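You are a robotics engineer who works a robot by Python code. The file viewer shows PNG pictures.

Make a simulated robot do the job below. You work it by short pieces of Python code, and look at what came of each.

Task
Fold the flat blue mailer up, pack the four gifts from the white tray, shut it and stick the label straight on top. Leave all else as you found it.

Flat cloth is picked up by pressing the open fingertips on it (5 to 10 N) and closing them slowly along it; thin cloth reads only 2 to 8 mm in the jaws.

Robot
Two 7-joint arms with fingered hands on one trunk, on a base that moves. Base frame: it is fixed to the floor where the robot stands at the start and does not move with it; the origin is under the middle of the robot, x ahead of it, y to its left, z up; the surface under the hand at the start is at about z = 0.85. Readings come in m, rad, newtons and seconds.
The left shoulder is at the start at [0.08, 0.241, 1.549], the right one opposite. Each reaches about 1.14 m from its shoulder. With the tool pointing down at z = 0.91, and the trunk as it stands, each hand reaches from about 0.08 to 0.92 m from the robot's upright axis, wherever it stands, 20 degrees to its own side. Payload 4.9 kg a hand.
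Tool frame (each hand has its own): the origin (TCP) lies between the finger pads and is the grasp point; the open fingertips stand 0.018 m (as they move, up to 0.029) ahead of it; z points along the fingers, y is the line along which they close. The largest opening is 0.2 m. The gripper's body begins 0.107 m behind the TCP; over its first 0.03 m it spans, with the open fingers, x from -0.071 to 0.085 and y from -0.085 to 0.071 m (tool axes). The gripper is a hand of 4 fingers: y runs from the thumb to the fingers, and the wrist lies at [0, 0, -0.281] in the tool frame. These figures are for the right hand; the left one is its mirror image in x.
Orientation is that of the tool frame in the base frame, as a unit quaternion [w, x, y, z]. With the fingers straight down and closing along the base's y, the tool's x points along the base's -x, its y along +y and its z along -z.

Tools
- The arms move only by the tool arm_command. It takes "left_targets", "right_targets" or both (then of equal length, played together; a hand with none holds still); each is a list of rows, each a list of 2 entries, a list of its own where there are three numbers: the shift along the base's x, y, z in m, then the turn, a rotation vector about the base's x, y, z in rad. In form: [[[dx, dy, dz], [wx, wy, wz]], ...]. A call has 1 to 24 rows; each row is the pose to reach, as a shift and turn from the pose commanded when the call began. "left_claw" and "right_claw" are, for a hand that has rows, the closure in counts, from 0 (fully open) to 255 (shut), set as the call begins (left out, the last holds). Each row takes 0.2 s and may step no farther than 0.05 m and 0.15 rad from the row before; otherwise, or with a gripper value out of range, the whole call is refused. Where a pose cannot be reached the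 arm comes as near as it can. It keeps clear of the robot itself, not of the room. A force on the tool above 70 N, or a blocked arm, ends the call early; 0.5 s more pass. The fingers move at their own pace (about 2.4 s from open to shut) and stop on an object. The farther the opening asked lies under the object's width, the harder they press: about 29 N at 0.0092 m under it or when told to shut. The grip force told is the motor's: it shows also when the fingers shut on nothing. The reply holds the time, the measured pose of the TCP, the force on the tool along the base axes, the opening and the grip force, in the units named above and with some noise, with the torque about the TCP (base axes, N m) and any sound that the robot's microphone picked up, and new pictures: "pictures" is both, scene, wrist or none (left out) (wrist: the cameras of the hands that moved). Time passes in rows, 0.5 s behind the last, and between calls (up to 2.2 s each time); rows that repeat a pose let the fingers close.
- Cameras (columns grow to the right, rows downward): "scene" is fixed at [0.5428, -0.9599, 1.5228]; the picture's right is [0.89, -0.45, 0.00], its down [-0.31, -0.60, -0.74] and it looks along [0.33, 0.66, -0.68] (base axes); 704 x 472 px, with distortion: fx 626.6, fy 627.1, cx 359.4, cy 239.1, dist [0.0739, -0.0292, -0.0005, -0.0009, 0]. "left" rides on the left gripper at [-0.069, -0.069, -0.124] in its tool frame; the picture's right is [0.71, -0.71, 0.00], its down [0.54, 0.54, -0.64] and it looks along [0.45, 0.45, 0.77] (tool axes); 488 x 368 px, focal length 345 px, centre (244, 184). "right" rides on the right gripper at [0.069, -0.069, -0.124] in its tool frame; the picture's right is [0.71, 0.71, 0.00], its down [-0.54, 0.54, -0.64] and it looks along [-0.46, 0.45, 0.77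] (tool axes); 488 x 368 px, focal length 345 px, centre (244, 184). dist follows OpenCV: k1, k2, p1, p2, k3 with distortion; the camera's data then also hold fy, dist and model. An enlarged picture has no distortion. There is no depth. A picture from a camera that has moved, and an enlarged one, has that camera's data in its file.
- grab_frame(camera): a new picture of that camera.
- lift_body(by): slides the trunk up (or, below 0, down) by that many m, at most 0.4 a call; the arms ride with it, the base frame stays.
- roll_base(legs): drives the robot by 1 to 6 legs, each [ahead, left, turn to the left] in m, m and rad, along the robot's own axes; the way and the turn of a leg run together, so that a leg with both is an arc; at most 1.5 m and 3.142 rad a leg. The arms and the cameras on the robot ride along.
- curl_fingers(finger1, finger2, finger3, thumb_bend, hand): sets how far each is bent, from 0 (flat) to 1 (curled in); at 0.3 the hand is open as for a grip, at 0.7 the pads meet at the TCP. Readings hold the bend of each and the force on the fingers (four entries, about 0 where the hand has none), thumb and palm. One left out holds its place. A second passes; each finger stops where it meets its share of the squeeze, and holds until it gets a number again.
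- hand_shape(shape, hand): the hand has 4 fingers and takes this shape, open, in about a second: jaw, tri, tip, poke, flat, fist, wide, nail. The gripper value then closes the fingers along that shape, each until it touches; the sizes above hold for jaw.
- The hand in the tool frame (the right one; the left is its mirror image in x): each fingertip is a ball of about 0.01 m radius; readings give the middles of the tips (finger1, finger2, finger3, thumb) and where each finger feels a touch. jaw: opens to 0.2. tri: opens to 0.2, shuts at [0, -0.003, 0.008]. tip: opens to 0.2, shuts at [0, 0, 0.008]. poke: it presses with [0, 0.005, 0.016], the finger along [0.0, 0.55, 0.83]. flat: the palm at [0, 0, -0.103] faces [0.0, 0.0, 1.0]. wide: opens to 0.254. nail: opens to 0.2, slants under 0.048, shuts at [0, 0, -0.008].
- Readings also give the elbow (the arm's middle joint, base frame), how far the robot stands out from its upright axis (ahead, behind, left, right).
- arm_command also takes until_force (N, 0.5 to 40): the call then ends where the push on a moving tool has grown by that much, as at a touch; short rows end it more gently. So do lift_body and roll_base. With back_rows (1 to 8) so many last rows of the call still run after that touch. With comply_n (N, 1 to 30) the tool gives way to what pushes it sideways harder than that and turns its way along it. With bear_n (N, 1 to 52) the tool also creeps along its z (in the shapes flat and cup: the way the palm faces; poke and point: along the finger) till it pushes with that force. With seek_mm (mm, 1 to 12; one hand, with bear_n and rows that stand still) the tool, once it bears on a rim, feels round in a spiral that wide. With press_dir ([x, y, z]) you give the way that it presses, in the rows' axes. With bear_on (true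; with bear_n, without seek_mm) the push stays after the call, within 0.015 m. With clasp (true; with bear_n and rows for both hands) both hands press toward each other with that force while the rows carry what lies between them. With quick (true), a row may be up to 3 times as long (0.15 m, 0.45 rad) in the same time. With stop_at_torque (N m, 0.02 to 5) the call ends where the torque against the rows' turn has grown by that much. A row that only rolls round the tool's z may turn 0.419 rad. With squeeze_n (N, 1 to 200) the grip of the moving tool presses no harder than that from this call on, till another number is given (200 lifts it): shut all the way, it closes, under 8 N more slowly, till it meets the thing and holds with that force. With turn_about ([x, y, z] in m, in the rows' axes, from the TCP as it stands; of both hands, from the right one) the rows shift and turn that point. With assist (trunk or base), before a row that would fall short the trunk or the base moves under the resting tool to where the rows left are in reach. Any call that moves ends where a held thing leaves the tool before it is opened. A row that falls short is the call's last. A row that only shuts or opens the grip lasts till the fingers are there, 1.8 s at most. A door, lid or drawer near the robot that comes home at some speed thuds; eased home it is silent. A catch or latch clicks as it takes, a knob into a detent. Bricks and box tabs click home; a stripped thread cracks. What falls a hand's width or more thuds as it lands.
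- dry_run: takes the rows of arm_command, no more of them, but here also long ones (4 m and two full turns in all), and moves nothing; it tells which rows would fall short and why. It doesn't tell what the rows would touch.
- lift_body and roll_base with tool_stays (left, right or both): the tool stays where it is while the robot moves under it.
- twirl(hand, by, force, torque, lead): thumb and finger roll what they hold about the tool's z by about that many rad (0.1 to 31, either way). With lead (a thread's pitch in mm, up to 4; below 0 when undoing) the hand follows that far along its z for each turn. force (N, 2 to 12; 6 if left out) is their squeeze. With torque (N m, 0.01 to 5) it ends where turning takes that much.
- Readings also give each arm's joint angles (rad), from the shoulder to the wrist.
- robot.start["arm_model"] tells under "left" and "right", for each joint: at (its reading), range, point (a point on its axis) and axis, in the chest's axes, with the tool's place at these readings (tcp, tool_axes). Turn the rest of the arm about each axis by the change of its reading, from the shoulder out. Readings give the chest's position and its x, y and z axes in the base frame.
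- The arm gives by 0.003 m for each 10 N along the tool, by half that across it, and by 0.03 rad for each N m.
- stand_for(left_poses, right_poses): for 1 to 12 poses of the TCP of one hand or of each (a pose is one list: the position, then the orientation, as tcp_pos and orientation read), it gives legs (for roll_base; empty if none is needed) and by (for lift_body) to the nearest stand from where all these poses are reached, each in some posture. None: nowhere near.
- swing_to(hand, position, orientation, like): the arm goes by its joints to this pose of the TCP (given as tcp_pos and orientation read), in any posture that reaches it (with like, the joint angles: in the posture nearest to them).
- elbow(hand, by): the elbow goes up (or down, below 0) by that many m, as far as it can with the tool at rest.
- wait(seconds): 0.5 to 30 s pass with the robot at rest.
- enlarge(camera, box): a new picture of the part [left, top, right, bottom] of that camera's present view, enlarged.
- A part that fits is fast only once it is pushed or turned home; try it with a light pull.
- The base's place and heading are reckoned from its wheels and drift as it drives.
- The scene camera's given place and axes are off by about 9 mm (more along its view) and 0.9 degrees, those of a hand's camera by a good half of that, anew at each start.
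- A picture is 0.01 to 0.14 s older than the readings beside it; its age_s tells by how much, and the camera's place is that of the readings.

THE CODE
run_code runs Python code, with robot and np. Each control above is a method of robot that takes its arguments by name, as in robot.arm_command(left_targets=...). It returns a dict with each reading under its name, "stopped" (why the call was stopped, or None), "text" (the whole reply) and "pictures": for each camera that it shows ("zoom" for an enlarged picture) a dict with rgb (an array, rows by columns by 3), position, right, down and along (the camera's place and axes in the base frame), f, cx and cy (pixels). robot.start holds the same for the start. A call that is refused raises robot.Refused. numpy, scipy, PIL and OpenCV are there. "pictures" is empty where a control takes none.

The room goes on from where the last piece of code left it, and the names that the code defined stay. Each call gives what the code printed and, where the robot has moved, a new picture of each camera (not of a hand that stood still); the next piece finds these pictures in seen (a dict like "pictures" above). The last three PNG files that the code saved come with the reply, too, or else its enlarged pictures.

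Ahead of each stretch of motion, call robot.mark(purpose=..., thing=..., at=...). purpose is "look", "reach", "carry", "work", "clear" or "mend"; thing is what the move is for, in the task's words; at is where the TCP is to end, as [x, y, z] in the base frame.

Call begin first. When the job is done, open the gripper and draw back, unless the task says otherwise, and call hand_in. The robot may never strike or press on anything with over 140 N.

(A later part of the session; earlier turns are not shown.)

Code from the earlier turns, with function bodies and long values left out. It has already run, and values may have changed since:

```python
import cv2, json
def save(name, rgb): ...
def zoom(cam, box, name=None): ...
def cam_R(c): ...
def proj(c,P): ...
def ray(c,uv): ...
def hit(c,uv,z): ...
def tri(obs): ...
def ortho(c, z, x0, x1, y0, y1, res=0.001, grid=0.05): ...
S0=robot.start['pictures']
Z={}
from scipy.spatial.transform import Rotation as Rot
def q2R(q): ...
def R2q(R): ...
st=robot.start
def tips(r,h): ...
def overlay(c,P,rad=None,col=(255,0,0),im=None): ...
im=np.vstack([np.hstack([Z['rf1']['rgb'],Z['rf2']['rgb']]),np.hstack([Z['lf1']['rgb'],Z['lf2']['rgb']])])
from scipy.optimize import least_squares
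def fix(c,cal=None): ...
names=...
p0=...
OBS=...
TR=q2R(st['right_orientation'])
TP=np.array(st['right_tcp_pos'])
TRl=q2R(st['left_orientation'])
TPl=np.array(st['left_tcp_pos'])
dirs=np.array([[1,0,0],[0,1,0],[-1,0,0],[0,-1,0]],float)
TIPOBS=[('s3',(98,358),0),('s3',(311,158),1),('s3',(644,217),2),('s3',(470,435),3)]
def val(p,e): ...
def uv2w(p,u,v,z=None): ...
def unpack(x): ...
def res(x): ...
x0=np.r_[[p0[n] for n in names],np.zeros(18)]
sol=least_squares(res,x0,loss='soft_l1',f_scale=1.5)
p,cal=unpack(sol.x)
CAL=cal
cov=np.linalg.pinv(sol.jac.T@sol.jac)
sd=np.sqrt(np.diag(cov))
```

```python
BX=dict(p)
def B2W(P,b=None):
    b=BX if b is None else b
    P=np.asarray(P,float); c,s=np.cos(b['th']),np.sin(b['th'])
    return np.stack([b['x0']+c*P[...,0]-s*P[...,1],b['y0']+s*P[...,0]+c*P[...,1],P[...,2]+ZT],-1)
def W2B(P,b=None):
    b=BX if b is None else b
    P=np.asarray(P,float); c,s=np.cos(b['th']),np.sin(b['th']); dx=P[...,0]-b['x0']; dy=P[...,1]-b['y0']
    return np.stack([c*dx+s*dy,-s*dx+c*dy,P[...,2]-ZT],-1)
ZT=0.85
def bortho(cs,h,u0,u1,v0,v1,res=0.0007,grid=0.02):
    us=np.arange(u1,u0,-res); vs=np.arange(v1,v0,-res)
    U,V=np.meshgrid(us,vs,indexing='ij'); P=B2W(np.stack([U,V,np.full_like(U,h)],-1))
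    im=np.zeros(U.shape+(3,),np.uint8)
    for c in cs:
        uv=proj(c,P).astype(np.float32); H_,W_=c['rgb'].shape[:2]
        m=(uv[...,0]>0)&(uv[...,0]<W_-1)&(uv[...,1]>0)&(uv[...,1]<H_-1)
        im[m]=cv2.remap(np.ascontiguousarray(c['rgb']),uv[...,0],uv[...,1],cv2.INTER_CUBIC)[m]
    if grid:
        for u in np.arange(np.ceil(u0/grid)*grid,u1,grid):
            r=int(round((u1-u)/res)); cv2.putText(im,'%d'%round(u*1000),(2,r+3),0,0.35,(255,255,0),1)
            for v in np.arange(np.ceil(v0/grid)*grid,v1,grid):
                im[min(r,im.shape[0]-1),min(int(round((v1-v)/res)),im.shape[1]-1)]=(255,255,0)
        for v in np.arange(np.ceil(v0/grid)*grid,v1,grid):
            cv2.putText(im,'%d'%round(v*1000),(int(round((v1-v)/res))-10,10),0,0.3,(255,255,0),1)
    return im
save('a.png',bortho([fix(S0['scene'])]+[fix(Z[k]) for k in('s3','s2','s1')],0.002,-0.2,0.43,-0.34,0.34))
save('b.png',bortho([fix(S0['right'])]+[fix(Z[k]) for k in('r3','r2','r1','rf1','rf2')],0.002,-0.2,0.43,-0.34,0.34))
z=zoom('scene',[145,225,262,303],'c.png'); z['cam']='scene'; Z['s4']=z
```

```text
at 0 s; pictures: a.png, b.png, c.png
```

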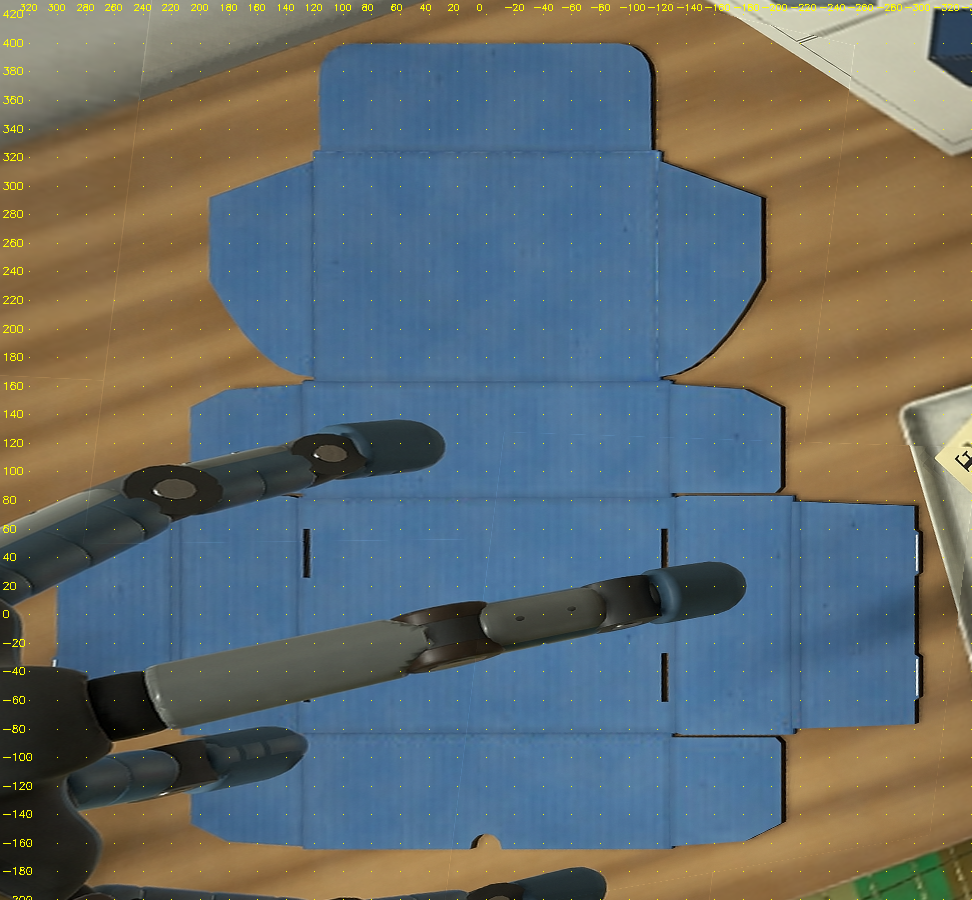

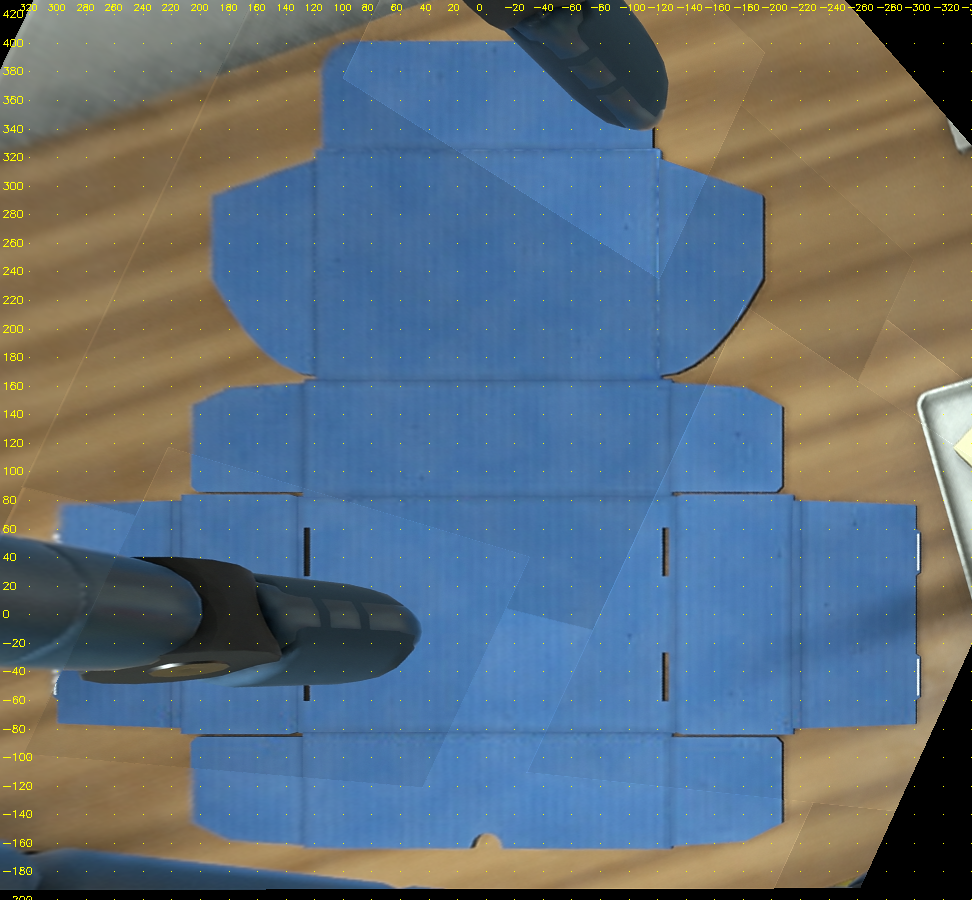

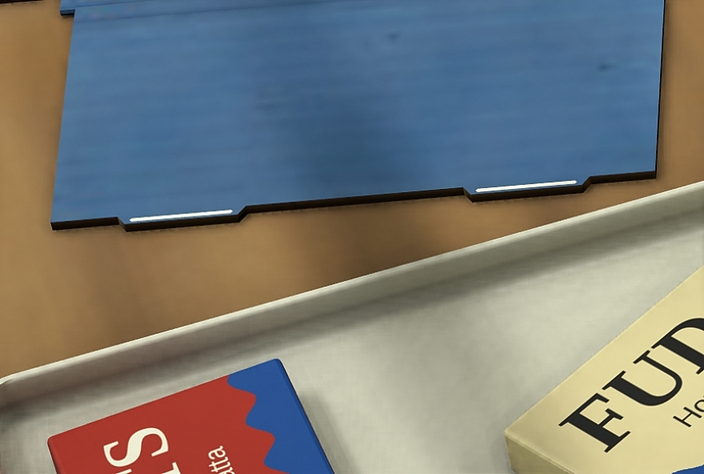

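```python
AM=robot.start['arm_model']
def rotm(a,t): return Rot.from_rotvec(np.asarray(a,float)/np.linalg.norm(a)*t).as_matrix()
def fk(h,q,cp,cR):
    m=AM[h]; R=np.eye(3); t=np.zeros(3); pts=[]; axs=[]
    for i in range(7):
        a=np.array(m['axis'][i]); pt=np.array(m['point'][i])
        pts.append(R@pt+t); axs.append(R@a)
        Ri=rotm(a,q[i]-m['at'][i]); t=R@(pt-Ri@pt)+t; R=R@Ri
    P=R@np.array(m['tcp'])+t; T=R@np.array(m['tool_axes']).T
    return cp+cR@P, cR@T, cp+np.array(pts)@cR.T, np.array(axs)@cR.T
cp=np.array(st['chest position']); cR=np.array(st['chest axes']).T
for h in('left','right'):
    P,T,pts,_=fk(h,st[h+'_joint angles'],cp,cR); print(h,P.round(4),T.round(3).tolist(),pts.round(3).tolist())
    P,T,pts,_=fk(h,st[h+'_joint angles'],cp,cR.T); print(h,P.round(4))
c=fix(Z['s3'])
def on_plane(c,uv,p0,n):
    r=ray(c,uv); p=np.asarray(c['position']); return p+r*((p0-p)@n)/(r@n)
for nm,uv in [('f1 pin1',(111,217)),('f1 pin2',(102,316)),('f3 pin1',(596,103)),('f3 pin2',(636,181)),('f1 root',(160,90)),('f3 root',(508,20))]:
    off=-0.013 if 'pin' in nm else 0
    print(nm,(TR.T@(on_plane(c,uv,TP+TR@[0,off,0],TR[:,1])-TP)).round(4))
for z in(0.1,0.2,0.3,0.4): print(z,[hit(fix(S0['scene']),uv,z).round(3) for uv in[(0,395),(40,420),(50,445),(45,470)]])
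zoom('scene',[0,330,210,471],'a.png')
zoom('scene',[130,235,380,445],'b.png')
```

```text
left [0.706  0.4338 1.0433] [[-1.0, -0.001, 0.004], [-0.001, 1.0, 0.002], [-0.004, 0.002, -1.0]] [[0.08, 0.241, 1.66], [0.08, 0.241, 1.55], [0.146, 0.257, 1.434], [0.335, 0.306, 1.186], [0.465, 0.349, 1.205], [0.705, 0.433, 1.324], [0.705, 0.433, 1.254]]
left [0.7107 0.4336 1.0497]
right [ 0.6671 -0.2609  1.0817] [[-1.0, 0.001, 0.005], [0.001, 1.0, -0.001], [-0.005, -0.001, -1.0]] [[0.08, -0.241, 1.66], [0.08, -0.241, 1.55], [0.143, -0.317, 1.459], [0.327, -0.475, 1.257], [0.453, -0.42, 1.273], [0.666, -0.261, 1.362], [0.666, -0.261, 1.292]]
right [ 0.6715 -0.2611  1.0881]
f1 pin1 [ 0.0935 -0.013  -0.0607]
f1 pin2 [ 0.1069 -0.013  -0.0216]
f3 pin1 [-0.0933 -0.013  -0.0602]
f3 pin2 [-0.1065 -0.013  -0.0214]
f1 root [ 0.0642 -0.     -0.0982]
f3 root [-0.0664  0.     -0.0959]
0.1 [array([0.169, 0.351, 0.1  ]), array([0.251, 0.223, 0.1  ]), array([0.264, 0.137, 0.1  ]), array([0.245, 0.074, 0.1  ])]
0.2 [array([0.196, 0.259, 0.2  ]), array([0.271, 0.139, 0.2  ]), array([0.284, 0.06 , 0.2  ]), array([0.266, 0.001, 0.2  ])]
0.3 [array([0.222, 0.166, 0.3  ]), array([0.292, 0.056, 0.3  ]), array([ 0.303, -0.018,  0.3  ]), array([ 0.288, -0.072,  0.3  ])]
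0.4 [array([0.249, 0.074, 0.4  ]), array([ 0.313, -0.028,  0.4  ]), array([ 0.323, -0.095,  0.4  ]), array([ 0.309, -0.145,  0.4  ])]
at 0 s; pictures: a.png, b.png
```

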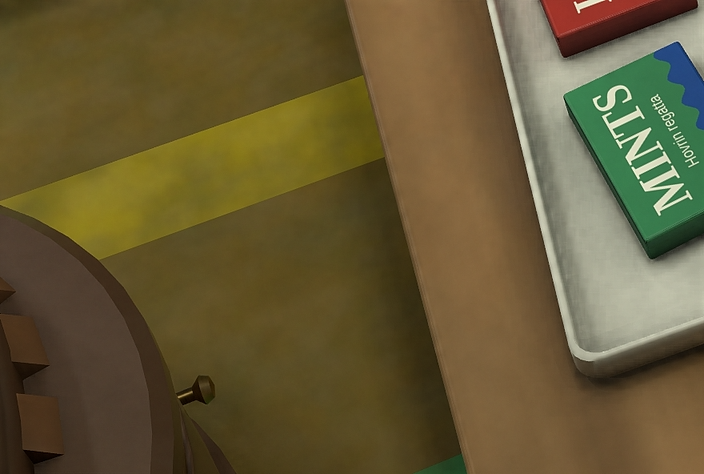

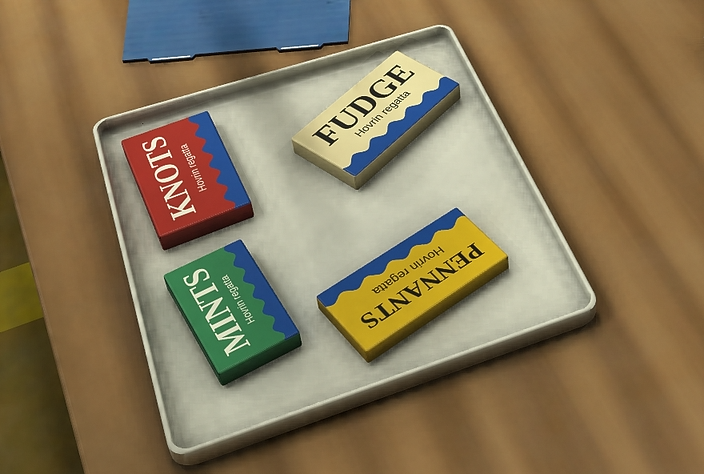

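```python
save('a.png',ortho(fix(S0['scene']),0.0,-0.3,1.2,-0.2,2.2,0.003,0.2))
zoom('scene',[0,0,330,340],'b.png')
save('c.png',ortho(fix(S0['left']),0.0,-0.8,1.2,-0.2,2.2,0.003,0.2))
```

```text
at 0 s; pictures: a.png, b.png, c.png
```

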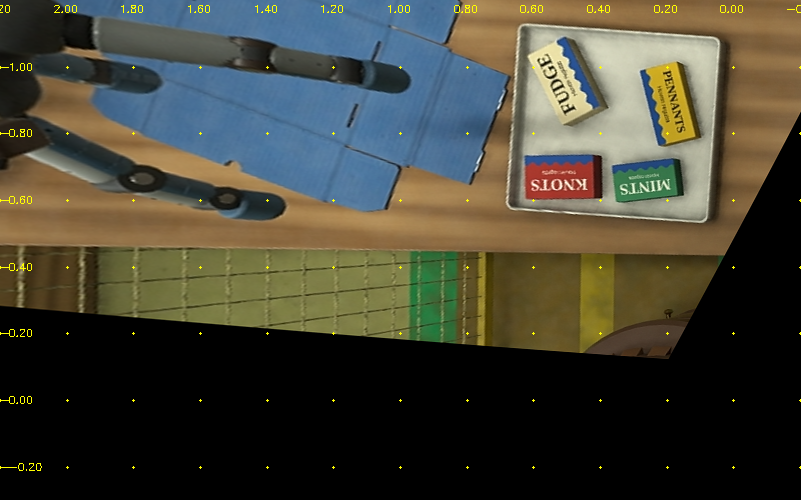

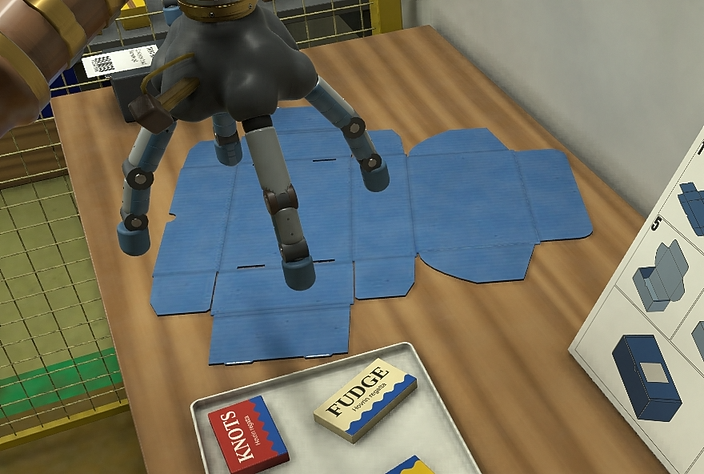

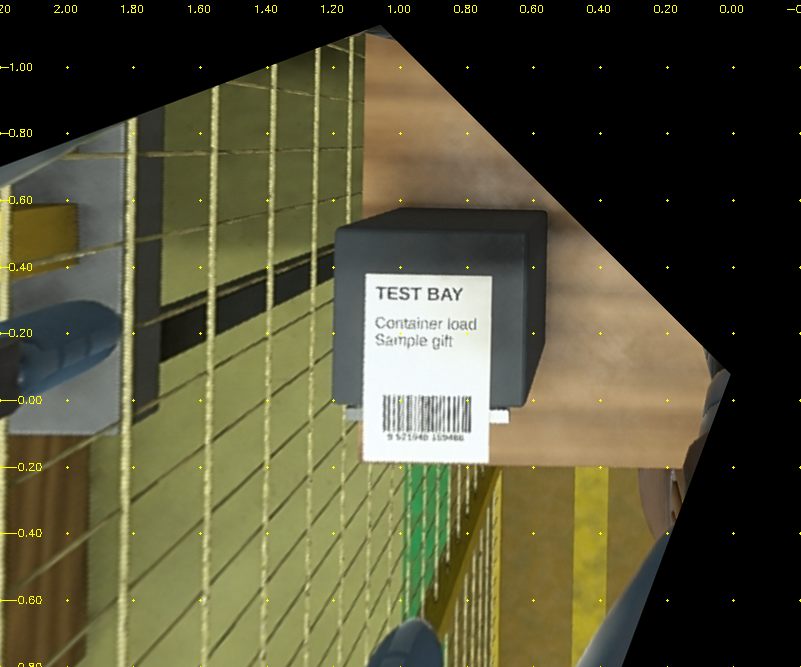

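```python
def unit(v): v=np.asarray(v,float); return v/np.linalg.norm(v)
def Rz(a): return rotm([0,0,1],a)
def frame(z,y):
    z=unit(z); y=np.asarray(y,float); y=unit(y-z*(y@z)); return np.column_stack([np.cross(y,z),y,z])
def Rb(): return Rz(BX['th'])
def ori(yaw,lean=0,toward=0):
    # box frame: tool y at azimuth yaw (deg from +u), then the wrist leans by lean deg toward azimuth toward
    a=np.radians(yaw); R=frame([0,0,-1],[np.cos(a),np.sin(a),0]); t=np.radians(toward)
    return rotm([-np.sin(t),np.cos(t),0],np.radians(lean))@R
def ik(h,P,R,q0,cp,cR,it=150,mid=0.02):
    rng=np.array(AM[h]['range']); q=np.array(q0,float); c=rng.mean(1); w=(rng[:,1]-rng[:,0])/2
    for k in range(it):
        p_,T,pts,ax=fk(h,q,cp,cR); e=np.r_[P-p_,0.3*Rot.from_matrix(R@T.T).as_rotvec()]
        J=np.vstack([np.cross(ax,p_-pts).T,0.3*ax.T]); Jp=J.T@np.linalg.inv(J@J.T+1e-4*np.eye(6))
        n=np.linalg.norm(e); dq=Jp@(e*min(1,0.08/max(n,1e-9)))
        if k<it-15: dq+=(np.eye(7)-Jp@J)@(-mid*8*((q-c)/w)**5/w)
        q=np.clip(q+dq,rng[:,0],rng[:,1])
        if k>40 and n<1e-4 and np.linalg.norm(dq)<1e-3: break
    return q,n,np.min(np.minimum(q-rng[:,0],rng[:,1]-q)),pts
KEY=[('right','backear',(0.18,-0.175,0.01),ori(0)),('right','backear2',(0.18,-0.175,0.01),ori(180)),('right','front',(-0.15,-0.06,0.01),ori(0)),('right','front2',(-0.15,-0.06,0.01),ori(180)),
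('right','side',(-0.06,-0.28,0.01),ori(90)),('right','pinch',(0,-0.128,0.04),ori(135)),('right','earlean',(0.1,-0.18,0.04),ori(90,45,-90)),('right','lid',(0.12,-0.05,0.28),ori(90,50,-120)),
('left','hold',(0,0.09,0.015),ori(90,40,90)),('left','hold2',(0,0.09,0.015),ori(90,40,150)),('left','side',(-0.06,0.28,0.01),ori(90)),('left','pinch',(0,0.128,0.04),ori(45)),('left','earlean',(0.1,0.18,0.04),ori(90,45,90)),('left','lid',(0.12,0.05,0.28),ori(90,50,120))]
for bx,by,bh,dz in[(0,0,0,0),(0.15,0,0,0),(0.15,0.03,-0.25,0),(0.15,0.03,-0.25,0.07)]:
    print('stand',bx,by,bh,dz)
    cp_=np.array([bx,by,0])+Rz(bh)@(cp+[0,0,dz]); cR_=Rz(bh)@cR
    for h,nm,P,R in KEY:
        q,n,m,pts=ik(h,B2W(P),Rb()@R,st[h+'_joint angles'],cp_,cR_)
        print('  ',h,nm,'err %.3f margin %.2f'%(n,m),q.round(2),'elbow',pts[3].round(2))
```

```text
stand 0 0 0 0
   right backear err 1.293 margin 0.00 [-1.87 -1.15  2.53  0.03  2.86 -2.01 -3.  ] elbow [ 0.23 -0.64  1.4 ]
   right backear2 err 0.476 margin 0.00 [ 1.87 -0.94 -1.57  1.05 -1.   -1.27  2.98] elbow [0.22 0.09 1.28]
   right front err 0.000 margin 0.48 [ 0.23  0.62 -1.28  1.32  0.59 -1.53  1.31] elbow [ 0.35 -0.26  1.19]
   right front2 err 0.000 margin 0.65 [ 0.27  0.85 -1.64  1.32  0.88 -1.36 -1.64] elbow [ 0.41 -0.29  1.25]
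   right side err 0.000 margin 0.55 [ 0.87  0.74 -1.7   1.54  0.74 -1.46 -0.44] elbow [ 0.3  -0.44  1.22]
   right pinch err 0.000 margin 0.64 [ 0.36  0.92 -1.5   1.14  0.94 -1.36 -1.18] elbow [ 0.43 -0.33  1.28]
   right earlean err 0.000 margin 0.92 [ 0.59  0.64 -0.98  0.95  1.3  -1.07 -1.33] elbow [ 0.33 -0.37  1.2 ]
   right lid err 0.000 margin 0.99 [ 0.56  0.67 -1.04  1.57  0.7  -1.02 -0.64] elbow [ 0.35 -0.37  1.21]
   left hold err 0.818 margin 0.00 [ 1.87 -1.15 -1.73  0.03 -1.82 -1.98  3.  ] elbow [ 0.24 -0.14  1.37]
   left hold2 err 0.000 margin 0.85 [-0.    0.36  0.12  1.16  0.58 -1.16  0.96] elbow [0.27 0.25 1.15]
   left side err 0.000 margin 0.60 [ 0.15  0.75  0.    0.65 -0.   -1.4   1.07] elbow [0.41 0.29 1.25]
   left pinch err 0.000 margin 0.51 [ 0.01  0.72 -0.2   0.79  0.13 -1.5   0.57] elbow [0.4  0.23 1.24]
   left earlean err 0.271 margin 0.13 [ 0.08  0.69  0.16  1.01  0.43 -1.87  1.09] elbow [0.35 0.27 1.19]
   left lid err 0.000 margin 0.46 [ 0.1   0.87 -0.12  0.85  0.95 -1.54  1.26] elbow [0.45 0.27 1.29]
stand 0.15 0 0 0
   right backear err 0.000 margin 0.54 [ 0.49  0.7  -1.21  1.14  0.65 -1.46  0.89] elbow [ 0.51 -0.35  1.22]
   right backear2 err 0.000 margin 0.72 [ 0.54  0.93 -1.62  1.14  0.98 -1.28 -2.08] elbow [ 0.56 -0.39  1.28]
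   right front err 0.000 margin 0.27 [ 0.47  0.17 -1.29  1.7   0.17 -1.74  1.2 ] elbow [ 0.32 -0.24  1.11]
   right front2 err 0.000 margin 0.59 [ 0.43  0.82 -1.91  1.7   0.77 -1.41 -1.32] elbow [ 0.53 -0.34  1.23]
   right side err 0.000 margin 0.40 [ 1.08  0.92 -2.16  1.91  0.74 -1.35 -0.09] elbow [ 0.42 -0.53  1.26]
   right pinch err 0.000 margin 0.58 [ 0.64  0.88 -1.81  1.64  0.86 -1.43 -0.87] elbow [ 0.52 -0.41  1.26]
   right earlean err 0.000 margin 0.68 [ 1.1   0.23 -1.13  1.5   0.95 -1.32 -1.28] elbow [ 0.32 -0.33  1.12]
   right lid err 0.000 margin 0.55 [ 0.89  0.38 -1.28  2.01  0.52 -1.22 -0.63] elbow [ 0.37 -0.35  1.14]
   left hold err 0.000 margin 0.29 [ 0.33  0.46 -0.35  1.03  0.8  -1.72  1.21] elbow [0.45 0.3  1.17]
   left hold2 err 0.000 margin 0.77 [ 0.   -0.    0.1   1.62  0.6  -1.24  1.03] elbow [0.27 0.25 1.1 ]
   left side err 0.000 margin 0.32 [ 0.18  0.3   0.01  1.38 -0.   -1.68  1.03] elbow [0.4  0.27 1.14]
   left pinch err 0.000 margin 0.25 [ 0.07  0.3  -0.22  1.46  0.07 -1.76  0.58] elbow [0.4  0.24 1.14]
   left earlean err 0.849 margin 0.00 [ 1.87 -1.15 -1.68  0.03 -1.77 -1.94  3.  ] elbow [ 0.39 -0.14  1.37]
   left lid err 0.000 margin 0.38 [ 0.41  0.52 -0.49  1.54  1.08 -1.62  1.56] elbow [0.47 0.32 1.18]
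stand 0.15 0.03 -0.25 0
   right backear err 0.000 margin 0.64 [ 0.07  0.81 -1.08  0.84  0.71 -1.36  0.76] elbow [ 0.5  -0.3   1.26]
   right backear2 err 0.000 margin 0.74 [ 0.13  0.97 -1.5   0.83  1.06 -1.23 -2.27] elbow [ 0.53 -0.32  1.3 ]
   right front err 0.000 margin 0.36 [ 0.22  0.44 -1.43  1.59  0.44 -1.64  1.33] elbow [ 0.36 -0.28  1.15]
   right front2 err 0.000 margin 0.61 [ 0.18  0.83 -1.82  1.59  0.81 -1.4  -1.47] elbow [ 0.48 -0.32  1.24]
   right side err 0.000 margin 0.55 [ 0.86  0.77 -1.96  1.78  0.71 -1.46 -0.34] elbow [ 0.33 -0.48  1.22]
   right pinch err 0.000 margin 0.60 [ 0.33  0.89 -1.71  1.47  0.9  -1.4  -1.  ] elbow [ 0.48 -0.38  1.26]
   right earlean err 0.000 margin 0.85 [ 0.7   0.47 -1.2   1.3   1.17 -1.15 -1.24] elbow [ 0.32 -0.38  1.16]
   right lid err 0.000 margin 0.72 [ 0.55  0.54 -1.21  1.85  0.63 -1.12 -0.61] elbow [ 0.36 -0.37  1.17]
   left hold err 0.000 margin 0.19 [ 0.55  0.29 -0.24  1.26  0.72 -1.82  1.22] elbow [0.45 0.28 1.13]
   left hold2 err 0.000 margin 0.78 [ 0.13 -0.13  0.2   1.75  0.62 -1.23  1.05] elbow [0.27 0.25 1.1 ]
   left side err 0.000 margin 0.28 [ 0.34  0.17  0.12  1.56 -0.02 -1.73  1.  ] elbow [0.4  0.26 1.12]
   left pinch err 0.000 margin 0.20 [ 0.22  0.17 -0.1   1.63  0.02 -1.8   0.56] elbow [0.4  0.24 1.12]
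   left earlean err 0.000 margin 0.30 [ 0.44  0.76  0.02  0.5   0.64 -1.71  0.96] elbow [0.62 0.31 1.25]
   left lid err 0.000 margin 0.29 [ 0.63  0.38 -0.4   1.73  1.01 -1.72  1.58] elbow [0.48 0.3  1.15]
stand 0.15 0.03 -0.25 0.07
   right backear err 0.000 margin 0.42 [-0.13  0.83 -0.9   0.45  0.68 -1.15  0.62] elbow [ 0.52 -0.23  1.34]
   right backear2 err 0.000 margin 0.41 [-0.08  0.92 -1.4   0.45  1.12 -1.07 -2.45] elbow [ 0.53 -0.24  1.36]
   right front err 0.000 margin 0.48 [ 0.1   0.31 -1.22  1.42  0.29 -1.53  1.19] elbow [ 0.32 -0.24  1.2 ]
   right front2 err 0.000 margin 0.67 [ 0.17  0.67 -1.74  1.41  0.68 -1.34 -1.6 ] elbow [ 0.43 -0.3   1.27]
   right side err 0.000 margin 0.57 [ 0.94  0.55 -1.9   1.61  0.53 -1.43 -0.54] elbow [ 0.29 -0.42  1.23]
   right pinch err 0.000 margin 0.63 [ 0.29  0.71 -1.56  1.31  0.72 -1.38 -1.16] elbow [ 0.44 -0.34  1.28]
   right earlean err 0.000 margin 0.97 [ 0.6   0.48 -1.16  1.08  1.26 -1.04 -1.41] elbow [ 0.34 -0.36  1.23]
   right lid err 0.000 margin 0.82 [ 0.58  0.45 -1.24  1.75  0.6  -1.01 -0.72] elbow [ 0.34 -0.35  1.22]
   left hold err 0.000 margin 0.32 [ 0.42  0.33 -0.06  1.02  0.64 -1.69  1.07] elbow [0.47 0.27 1.21]
   left hold2 err 0.000 margin 0.91 [ 0.14 -0.11  0.19  1.56  0.66 -1.09  0.94] elbow [0.28 0.25 1.17]
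   left side err 0.000 margin 0.45 [ 0.34  0.17  0.13  1.39 -0.02 -1.56  1.  ] elbow [0.4  0.26 1.19]
   left pinch err 0.000 margin 0.37 [ 0.21  0.16 -0.09  1.47  0.01 -1.64  0.56] elbow [0.4  0.24 1.19]
   left earlean err 1.056 margin 0.00 [1.87 0.44 0.85 0.03 0.46 1.67 3.  ] elbow [0.24 0.4  1.2 ]
   left lid err 0.000 margin 0.32 [ 0.45  0.31 -0.17  1.62  0.92 -1.69  1.42] elbow [0.46 0.27 1.21]
at 0 s; pictures: none, as the robot has not moved
```

```python
LAST={}; CMD={}; LOG=[]
def upd(r):
    LAST.update({k:v for k,v in r.items() if k!='pictures'}); LOG.append(r)
    for k,v in r.get('pictures',{}).items():
        if k!='zoom': v['cam']=k
    return r
def meas(h): return np.array(LAST[h+'_tcp_pos'],float),q2R(LAST[h+'_orientation'])
def sync(h): CMD[h]=meas(h)
def zoom(cam, box, name=None):
    z=robot.enlarge(camera=cam, box=[int(b) for b in box])['pictures']['zoom']; z['cam']=cam
    if name: save(name, z['rgb'])
    return z
def grab(cam):
    r=robot.grab_frame(camera=cam); c=r['pictures'][cam]; c['cam']=cam; return c
upd(st)
robot.mark(purpose='reach',thing='flat blue mailer',at=[0.765,-0.37,1.077])
r=upd(robot.roll_base(legs=[[0.16,0.035,-0.2]]))
print(r['text'])
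```

```text
t: 2.4
left_tcp_pos: [0.9398, 0.3023, 1.0383]
left_orientation: [0.0, 0.099, 0.995, 0.0]
left_force: [-1.0, -0.2, 0.3]
left_moment: [0.02, 0.04, 0.03]
left_grip_width: 0.1999
left_gripper_force: 0.2
left_shape: jaw
left_bend: [0.3, 0.3, 0.3, 0.3]
left_finger forces: [0.0, 0.0, 0.0, 0.0, 0.1, 0.1]
left_fingertips: [[-0.1101, 0.0001, 0.008], [0.0001, 0.1094, 0.008], [0.1099, 0.0002, 0.008], [-0.0004, -0.1096, 0.0076]]
left_joint angles: [0.236, 0.534, 0.091, 1.478, -0.051, -2.007, 1.236]
left_elbow: [0.5427, 0.2505, 1.1849]
right_tcp_pos: [0.765, -0.3689, 1.0769]
right_orientation: [-0.001, 0.099, 0.995, 0.0]
right_force: [0.3, -0.9, 0.0]
right_moment: [-0.07, -0.05, -0.01]
right_grip_width: 0.2
right_gripper_force: 0.0
right_shape: jaw
right_bend: [0.3, 0.3, 0.3, 0.3]
right_finger forces: [0.0, 0.0, 0.1, 0.0, 0.1, 0.0]
right_fingertips: [[0.1091, 0.0004, 0.0082], [0.0005, 0.1088, 0.0075], [-0.1088, 0.0003, 0.0079], [0.0002, -0.1105, 0.0079]]
right_joint angles: [0.876, 0.831, -1.293, 1.749, 0.845, -1.894, -0.93]
right_elbow: [0.3832, -0.5093, 1.256]
trunk travel left (down, up): [-0.567, 0.273]
robot x, y, heading: [0.1555, 0.0213, -0.204]
stands out: [0.832, 0.3, 0.553, 0.567]
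chest position: [0.1653, 0.0179, 1.5484]
chest axes: [[0.9803, -0.1975, -0.0051], [0.1975, 0.9803, 0.0001], [0.005, -0.0011, 1.0]]
at 2 s; pictures: scene, right, left
```

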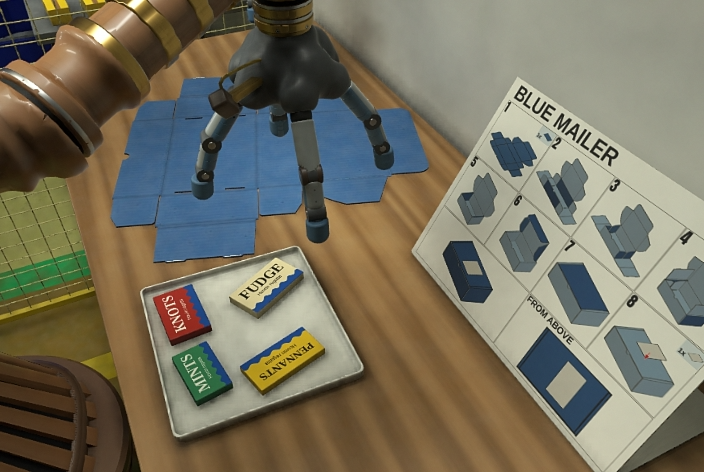

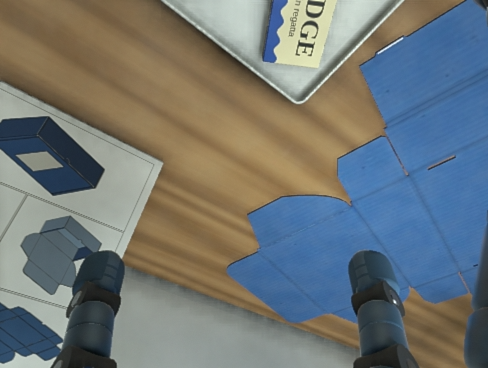

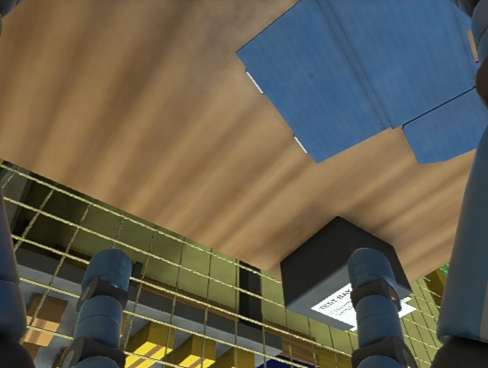

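```python
S1={k:dict(v,cam=k) for k,v in seen.items() if k!='zoom'}
D=dict(W2=0.083,L2=0.132,H=0.081,ve=0.128,E=0.079,Lid=0.161,vl=0.121,T=0.075,Du=0.072,Ho=0.082,Rs=0.007,Hi=0.079,t=0.003)
def hinge(p,a,ang):
    R=rotm(a,np.radians(ang)); M=np.eye(4); M[:3,:3]=R; M[:3,3]=np.asarray(p)-R@np.asarray(p); return M
def panels(A={},h=0.0015,top=0.0):
    g=lambda k:A.get(k,0.0); W2,L2,H,ve,E=D['W2'],D['L2'],D['H'],D['ve'],D['E']; out={}
    def put(n,M,pts): 
        P=np.array([[a,b,h+top,1] for a,b in pts]); out[n]=(P@M.T)[:,:3]
    put('base',np.eye(4),[(-W2,-L2),(W2,-L2),(W2,L2),(-W2,L2)])
    Mf=hinge([-W2,0,h],[0,1,0],g('front')); Mb=hinge([W2,0,h],[0,-1,0],g('back'))
    put('front',Mf,[(-W2,-ve),(-W2,ve),(-W2-H,ve),(-W2-H,-ve)]); put('back',Mb,[(W2,-ve),(W2,ve),(W2+H,ve),(W2+H,-ve)])
    ul=W2+H; Ml=Mb@hinge([ul,0,h],[0,-1,0],g('lid')); vl=D['vl']; ut=ul+D['Lid']
    put('lid',Ml,[(ul,-vl),(ul,vl),(ut,vl),(ut,-vl)])
    put('tuck',Ml@hinge([ut,0,h],[0,-1,0],g('tuck')),[(ut,-.116),(ut,.116),(ut+.057,.116),(ut+.07,.11),(ut+.075,.098),(ut+.075,-.098),(ut+.07,-.11),(ut+.057,-.116)])
    for s,n in((-1,'R'),(1,'L')):
        for f,M,k in((-1,Mf,'f'),(1,Mb,'b')):
            put('ear'+k+n,M@hinge([0,s*ve,h],[s,0,0],g('ear'+k+n)),[(f*(W2+.003),s*ve),(f*(W2+.003),s*(ve+E)),(f*(W2+.063),s*(ve+E)),(f*(W2+.076),s*(ve+E-.026)),(f*(W2+.079),s*ve)])
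        put('dust'+n,Ml@hinge([0,s*vl,h],[s,0,0],g('dust'+n)),[(ul+.003,s*vl),(ul+.007,s*.138),(ul+.03,s*.165),(.235,s*.193),(.292,s*.193),(.318,s*vl)])
        Mo=hinge([0,s*L2,h],[s,0,0],g('out'+n)); v1=L2+D['Ho']; v2=v1+D['Rs']; v3=v2+D['Hi']
        put('out'+n,Mo,[(-W2,s*L2),(W2,s*L2),(W2,s*v1),(-W2,s*v1)])
        Mi=Mo@hinge([0,s*v1,h],[s,0,0],g('roll'+n)/2)@hinge([0,s*v2,h],[s,0,0],g('roll'+n)/2)
        put('in'+n,Mi,[(-.079,s*v2),(.079,s*v2),(.076,s*v3),(-.076,s*v3)])
    return out
def draw(c,A={},b=None,scale=2,extra=None,top=0.0012,only=None):
    c=fix(c); im=cv2.resize(np.ascontiguousarray(c['rgb']),None,fx=scale,fy=scale,interpolation=cv2.INTER_CUBIC)
    for n,P in panels(A,top=top).items():
        if only and n not in only: continue
        Wp=B2W(P,b); 
        for i in range(len(Wp)):
            uv=proj(c,np.linspace(Wp[i],Wp[(i+1)%len(Wp)],8)); 
            if abs(uv).max()>5000: continue
            cv2.polylines(im,[np.round(((uv+0.5)*scale-0.5)*8).astype(np.int32)],False,(255,60,0),1,cv2.LINE_AA,3)
    if extra is not None:
        for P in np.asarray(extra).reshape(-1,3):
            uv=proj(c,P[None])[0]
            if abs(uv).max()<5000: cv2.circle(im,tuple(int(x) for x in np.round((uv+0.5)*scale-0.5)),int(scale*c['f']*0.01/((P-c['position'])@c['along'])),(0,255,0),1,cv2.LINE_AA)
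    return im
save('a.png',draw(S1['right'])); save('b.png',draw(S1['left']))
Z['s5']=zoom('scene',[100,60,440,270]); save('c.png',draw(Z['s5'],scale=1.5,extra=tips(LAST,'right')))
```

```text
at 2 s; pictures: a.png, b.png, c.png
```

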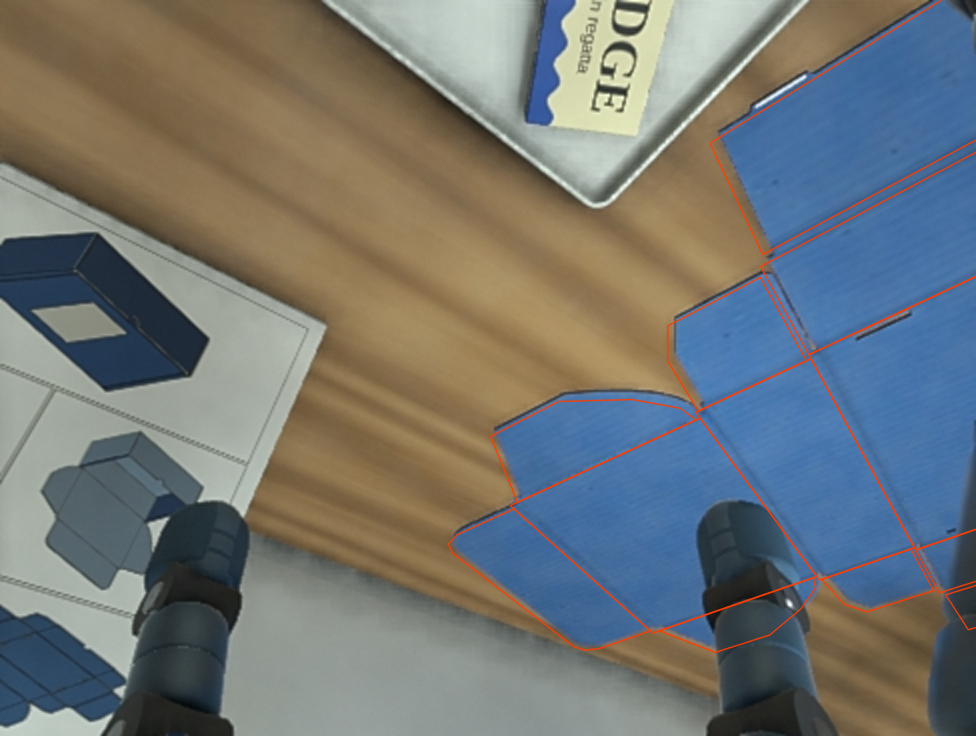

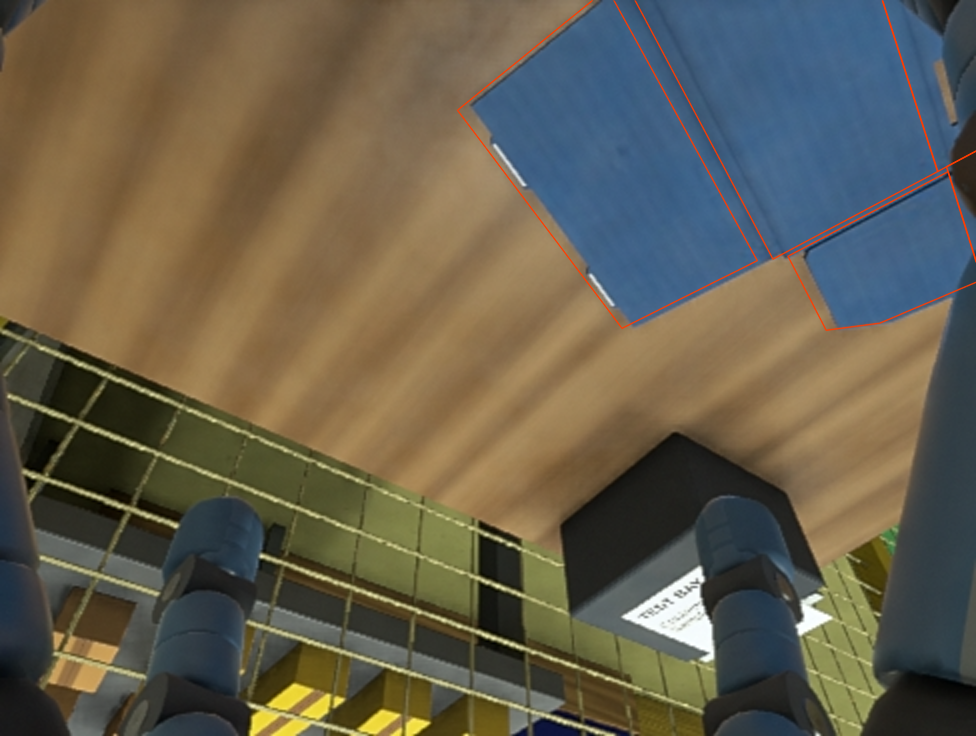

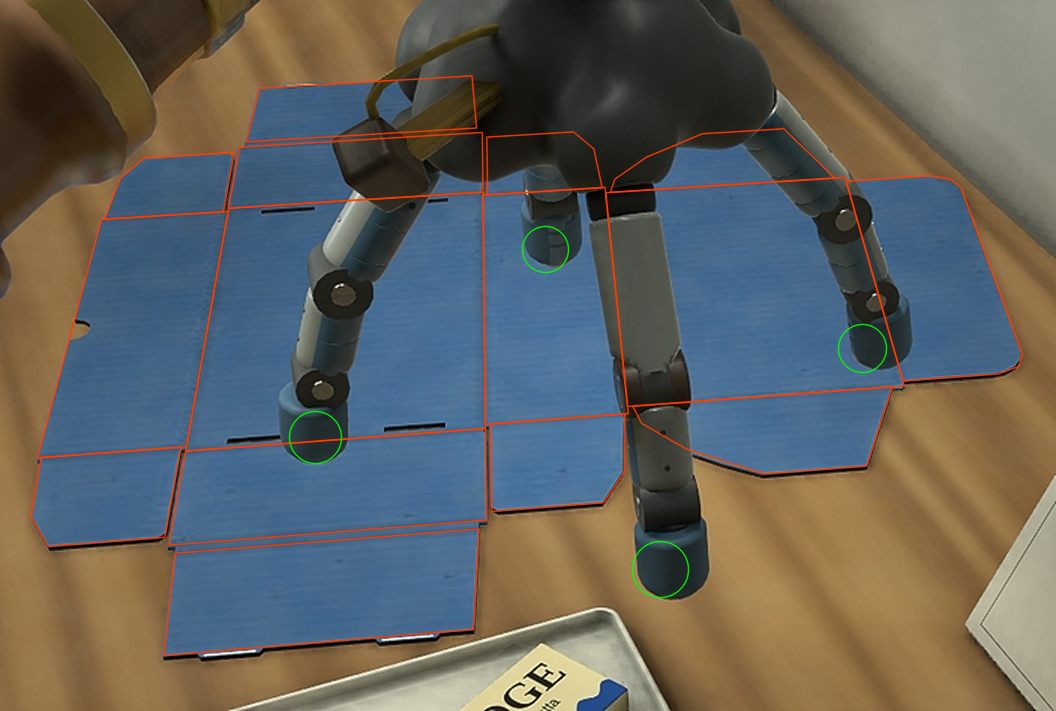

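```python
Z['R1']=S1['right']; Z['L1']=S1['left']
h2=lambda uv,s=2:((uv[0]+.5)/s-.5,(uv[1]+.5)/s-.5)
OBS2=[('R1',h2(uv),a,b) for uv,a,b in[((720,132),'uin','-vin'),((857,339),'us2','-vs'),((911,313),'us1','-vs'),((815,352),'W2','-L2'),((703,406),'ub','-vl'),((496,431),'ud2','-vd'),((566,395),'ud1','-vd'),((519,498),'ul','-vl'),((820,576),'ub','vl'),((768,258),'uo','-vo')]]
OBS2+=[('L1',h2(uv),a,b) for uv,a,b in[((471,104),'uin','vin'),((632,326),'-uin','vin'),((785,254),'-uo','vo'),((950,168),'-W2','L2'),((955,123),'-us2','vs'),((939,62),'-us1','vs')]]
OBS2+=[('s5',h2(uv,1.5),a,b) for uv,a,b in[((259,88),'-uin','vin'),((234,152),'-uo','vo'),((262,212),'-us2','vs'),((314,209),'-us1','vs')]]
TIP2=[('s5',h2(uv,1.5),i) for i,uv in enumerate([(313,430),(552,238),(882,338),(672,564)])]
TP1,TR1=meas('right')
OLD=['r1','r2','r3','rf1','rf2']
def odo(o,P): return (np.asarray(P)-[0.7,0,0])@Rz(o[2]).T+[0.7+o[0],o[1],0]
def odocam(o,c):
    c=dict(c); c['position']=odo(o,c['position'])
    for k in('right','down','along'): c[k]=Rz(o[2])@c[k]
    return c
names=[n for n in names if n!='ve']
def res2(x):
    o=x[-3:]; p,cal=unpack(x[:-3]); r=[]; C={k:fix(Z[k],cal) for k in Z}; C2=dict(C)
    for k in OLD: C2[k]=odocam(o,C[k])
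    for k,uv,eu,ev in OBS+OBS2:
        r+=list((proj(C2[k],uv2w(p,val(p,eu),val(p,ev))[None])[0]-uv)/(1.5 if k[0]=='s' or k[1]=='f' else 1.0))
    for k,uv,i in TIPOBS:
        P=odo(o,TP+TR@(dirs[i]*(0.11+p['rof'])+[0,0,0.008+p['zof']])); r+=list((proj(C[k],P[None])[0]-uv)/3)
    for k,uv,i in TIP2:
        P=TP1+TR1@(dirs[i]*(0.11+p['rof'])+[0,0,0.008+p['zof']]); r+=list((proj(C[k],P[None])[0]-uv)/2)
    for k,uv,P in [('rf1',(238,138),TP+TR@[-0.1095,0,0.008]),('rf2',(203,136),TP+TR@[0,0.1095,0.008]),('lf1',(268,130),TPl+TRl@[0,0.1095,0.008]),('lf2',(198,128),TPl+TRl@[0.1095,0,0.008])]:
        r+=list((proj(C[k],P[None])[0]-uv)/10)
    r+=list(cal['scene'][:3]/[0.006,0.006,0.01])+list(cal['scene'][3:]/0.012)
    for h in('right','left'): r+=list(cal[h][:3]/[0.003,0.003,0.005])+list(cal[h][3:]/0.007)
    r+=[(p['zt']-0.853)/0.01,(p['rof']-0.003)/0.003,(p['zof']+0.003)/0.003]+list(o/[0.004,0.005,0.006])
    return np.array(r)
x0=np.r_[[p[n] for n in names],CAL['scene'],CAL['right'],CAL['left'],0,0,0]
sol=least_squares(res2,x0,loss='soft_l1',f_scale=1.5)
p,cal=unpack(sol.x[:-3]); CAL=cal; ODO=sol.x[-3:]
sd=np.sqrt(np.diag(np.linalg.pinv(sol.jac.T@sol.jac)))
print(' '.join('%s=%.4f(%.4f)'%(n,p[n],s_) for n,s_ in zip(names,sd)))
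for k in cal: print(k,cal[k].round(4))
print('odo',ODO.round(4)); print(res2(sol.x).round(1))
```

```text
x0=0.7627(0.0012) y0=0.0620(0.0015) th=-0.3530(0.0026) zt=0.8533(0.0018) W2=0.0836(0.0004) L2=0.1295(0.0006) vin=0.2978(0.0010) uin=0.0756(0.0004) vs=0.1239(0.0005) us1=0.0268(0.0003) us2=0.0600(0.0003) ub=0.1643(0.0008) vl=0.1218(0.0007) ud1=0.2330(0.0011) ud2=0.2902(0.0013) vd=0.1913(0.0008) uf=0.1625(0.0008) vo=0.2124(0.0008) uo=0.0827(0.0004) ul=0.3223(0.0015) un=0.0106(0.0008) rof=0.0021(0.0008) zof=-0.0036(0.0014)
scene [-0.0003  0.0019  0.0043 -0.0209 -0.0087 -0.0066]
right [ 0.0019 -0.0005  0.0069  0.0049 -0.007  -0.0021]
left [ 0.002   0.002  -0.0012  0.0057 -0.0081  0.0016]
odo [-0.0051  0.0002  0.0025]
[-0.1  0.7 -0.3 -0.4 -0.7  0.1 -0.2  1.   0.3  0.3 -0.3 -1.  -0.4  0.5
 -0.3  0.6  0.4  0.1  0.5  0.8 -0.3 -1.2  0.  -0.6  0.3 -0.5  0.2 -1.
  1.2 -0.2  0.1  0.2  1.7  1.1  1.1  0.6 -0.5 -0.3 -0.6 -0.3 -0.2 -0.2
 -0.   0.2  0.1 -0.9 -0.7  0.1 -1.8  1.1 -0.   0.4 -0.4 -0.9 -0.7 -0.5
 -0.2 -0.   0.3  0.2  0.   0.4  0.9  0.3  0.2  0.1 -0.  -0.5 -0.2 -1.2
 -0.1 -0.9  0.5  0.9  0.5  1.3 -0.  -0.  -0.3 -0.5  0.   0.2  0.3  0.4
  0.8  0.3  0.1  0.7 -1.3 -1.7 -0.3 -1.  -0.9  1.  -0.8 -0.2 -0.3  0.
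  0.3 -0.8  0.3  2.9  0.   0.3 -0.4  0.4 -2.2  0.9  1.  -1.   0.1  0.5
  0.3  0.6  0.  -0.6 -0.5  1.1  1.7  0.5 -0.1 -0.3 -0.9 -0.8  0.1  0.3
  2.1 -1.9  0.2  0.1  0.1 -0.  -0.7  0.8 -0.6  0.5 -0.6 -0.1  0.1  0.5
  0.9 -0.1  0.6 -0.7  0.1 -0.2  0.8 -0.3  0.1 -0.   1.3 -0.3 -0.2 -0.2
  0.4  0.  -0.   0.3  0.4 -1.7 -0.7 -0.6  0.6 -0.2  1.4  0.7 -1.  -0.3
  0.7  0.7 -0.2  0.8 -1.2  0.2  0.  -0.3 -0.2 -1.3  0.   0.4]
at 2 s; pictures: none, as the robot has not moved
```

```python
BX=dict(x0=p['x0'],y0=p['y0'],th=p['th']); ZT=0.8505
D.update(W2=0.0825,L2=0.131,H=0.0805,ve=0.127,E=0.0785,Lid=0.159,vl=0.120,Ho=0.0815,Rs=0.007,Hi=0.0785)
def show(r,hs=('left','right')):
    print('t',r['t'],'stopped',r['stopped'], '| sound:',[l for l in r['text'].split('\n') if 'sound' in l.lower() or 'click' in l.lower() or 'thud' in l.lower()])
    for h in hs:
        print(' ',h,'tcpB',(W2B(r[h+'_tcp_pos'])*1000).round(1),'F_B',(Rb().T@r[h+'_force']).round(1),'w',r[h+'_grip_width'],'bend',r[h+'_bend'],'ff',r[h+'_finger forces'])
        print('    tipsB',(W2B(tips(r,h))*1000).round(1).tolist(),'q',np.round(r[h+'_joint angles'],2).tolist(),'elb',r[h+'_elbow'])
robot.mark(purpose='reach',thing='base of the blue mailer',at=B2W([-0.01,0.08,0.02]).tolist())
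r=upd(robot.hand_shape(shape='poke',hand='left'))
robot.mark(purpose='reach',thing='lid and back wall of the blue mailer',at=B2W([0.25,-0.2,0.02]).tolist())
r=upd(robot.hand_shape(shape='nail',hand='right'))
print(r['text'])
```

```text
t: 4.9
left_tcp_pos: [0.9393, 0.3024, 1.0384]
left_orientation: [0.0, 0.099, 0.995, 0.0]
left_force: [0.0, -0.3, 0.3]
left_moment: [0.01, 0.0, 0.0]
left_grip_width: 0.0
left_gripper_force: 0.1
left_shape: poke
left_bend: [0.75, 0.75, 0.75, 0.81]
left_finger forces: [0.0, 0.0, 0.0, 0.1, 0.0, 0.0]
left_fingertips: [[-0.0342, -0.0004, -0.0379], [-0.0011, 0.0336, -0.0376], [0.0338, 0.0004, -0.0376], [-0.0002, 0.0009, 0.008]]
left_joint angles: [0.236, 0.534, 0.091, 1.477, -0.051, -2.007, 1.236]
left_elbow: [0.5466, 0.2548, 1.1847]
right_tcp_pos: [0.7646, -0.3689, 1.077]
right_orientation: [-0.001, 0.099, 0.995, 0.0]
right_force: [0.4, -0.5, -0.3]
right_moment: [-0.01, 0.0, -0.02]
right_grip_width: 0.2
right_gripper_force: 0.1
right_shape: nail
right_bend: [0.0, 0.3, 0.0, 0.3]
right_finger forces: [0.0, 0.1, 0.0, 0.1, 0.0, 0.0]
right_fingertips: [[0.1446, 0.0006, -0.0107], [0.0005, 0.1088, 0.0075], [-0.1435, -0.0001, -0.0105], [0.0002, -0.1105, 0.0079]]
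right_joint angles: [0.876, 0.831, -1.293, 1.749, 0.845, -1.892, -0.93]
right_elbow: [0.3832, -0.5093, 1.256]
trunk travel left (down, up): [-0.567, 0.273]
robot x, y, heading: [0.1554, 0.0213, -0.204]
stands out: [0.829, 0.3, 0.541, 0.567]
chest position: [0.1642, 0.0177, 1.5493]
chest axes: [[0.9803, -0.1974, -0.0047], [0.1974, 0.9803, 0.0001], [0.0046, -0.0011, 1.0]]
at 5 s; pictures: scene, left
```

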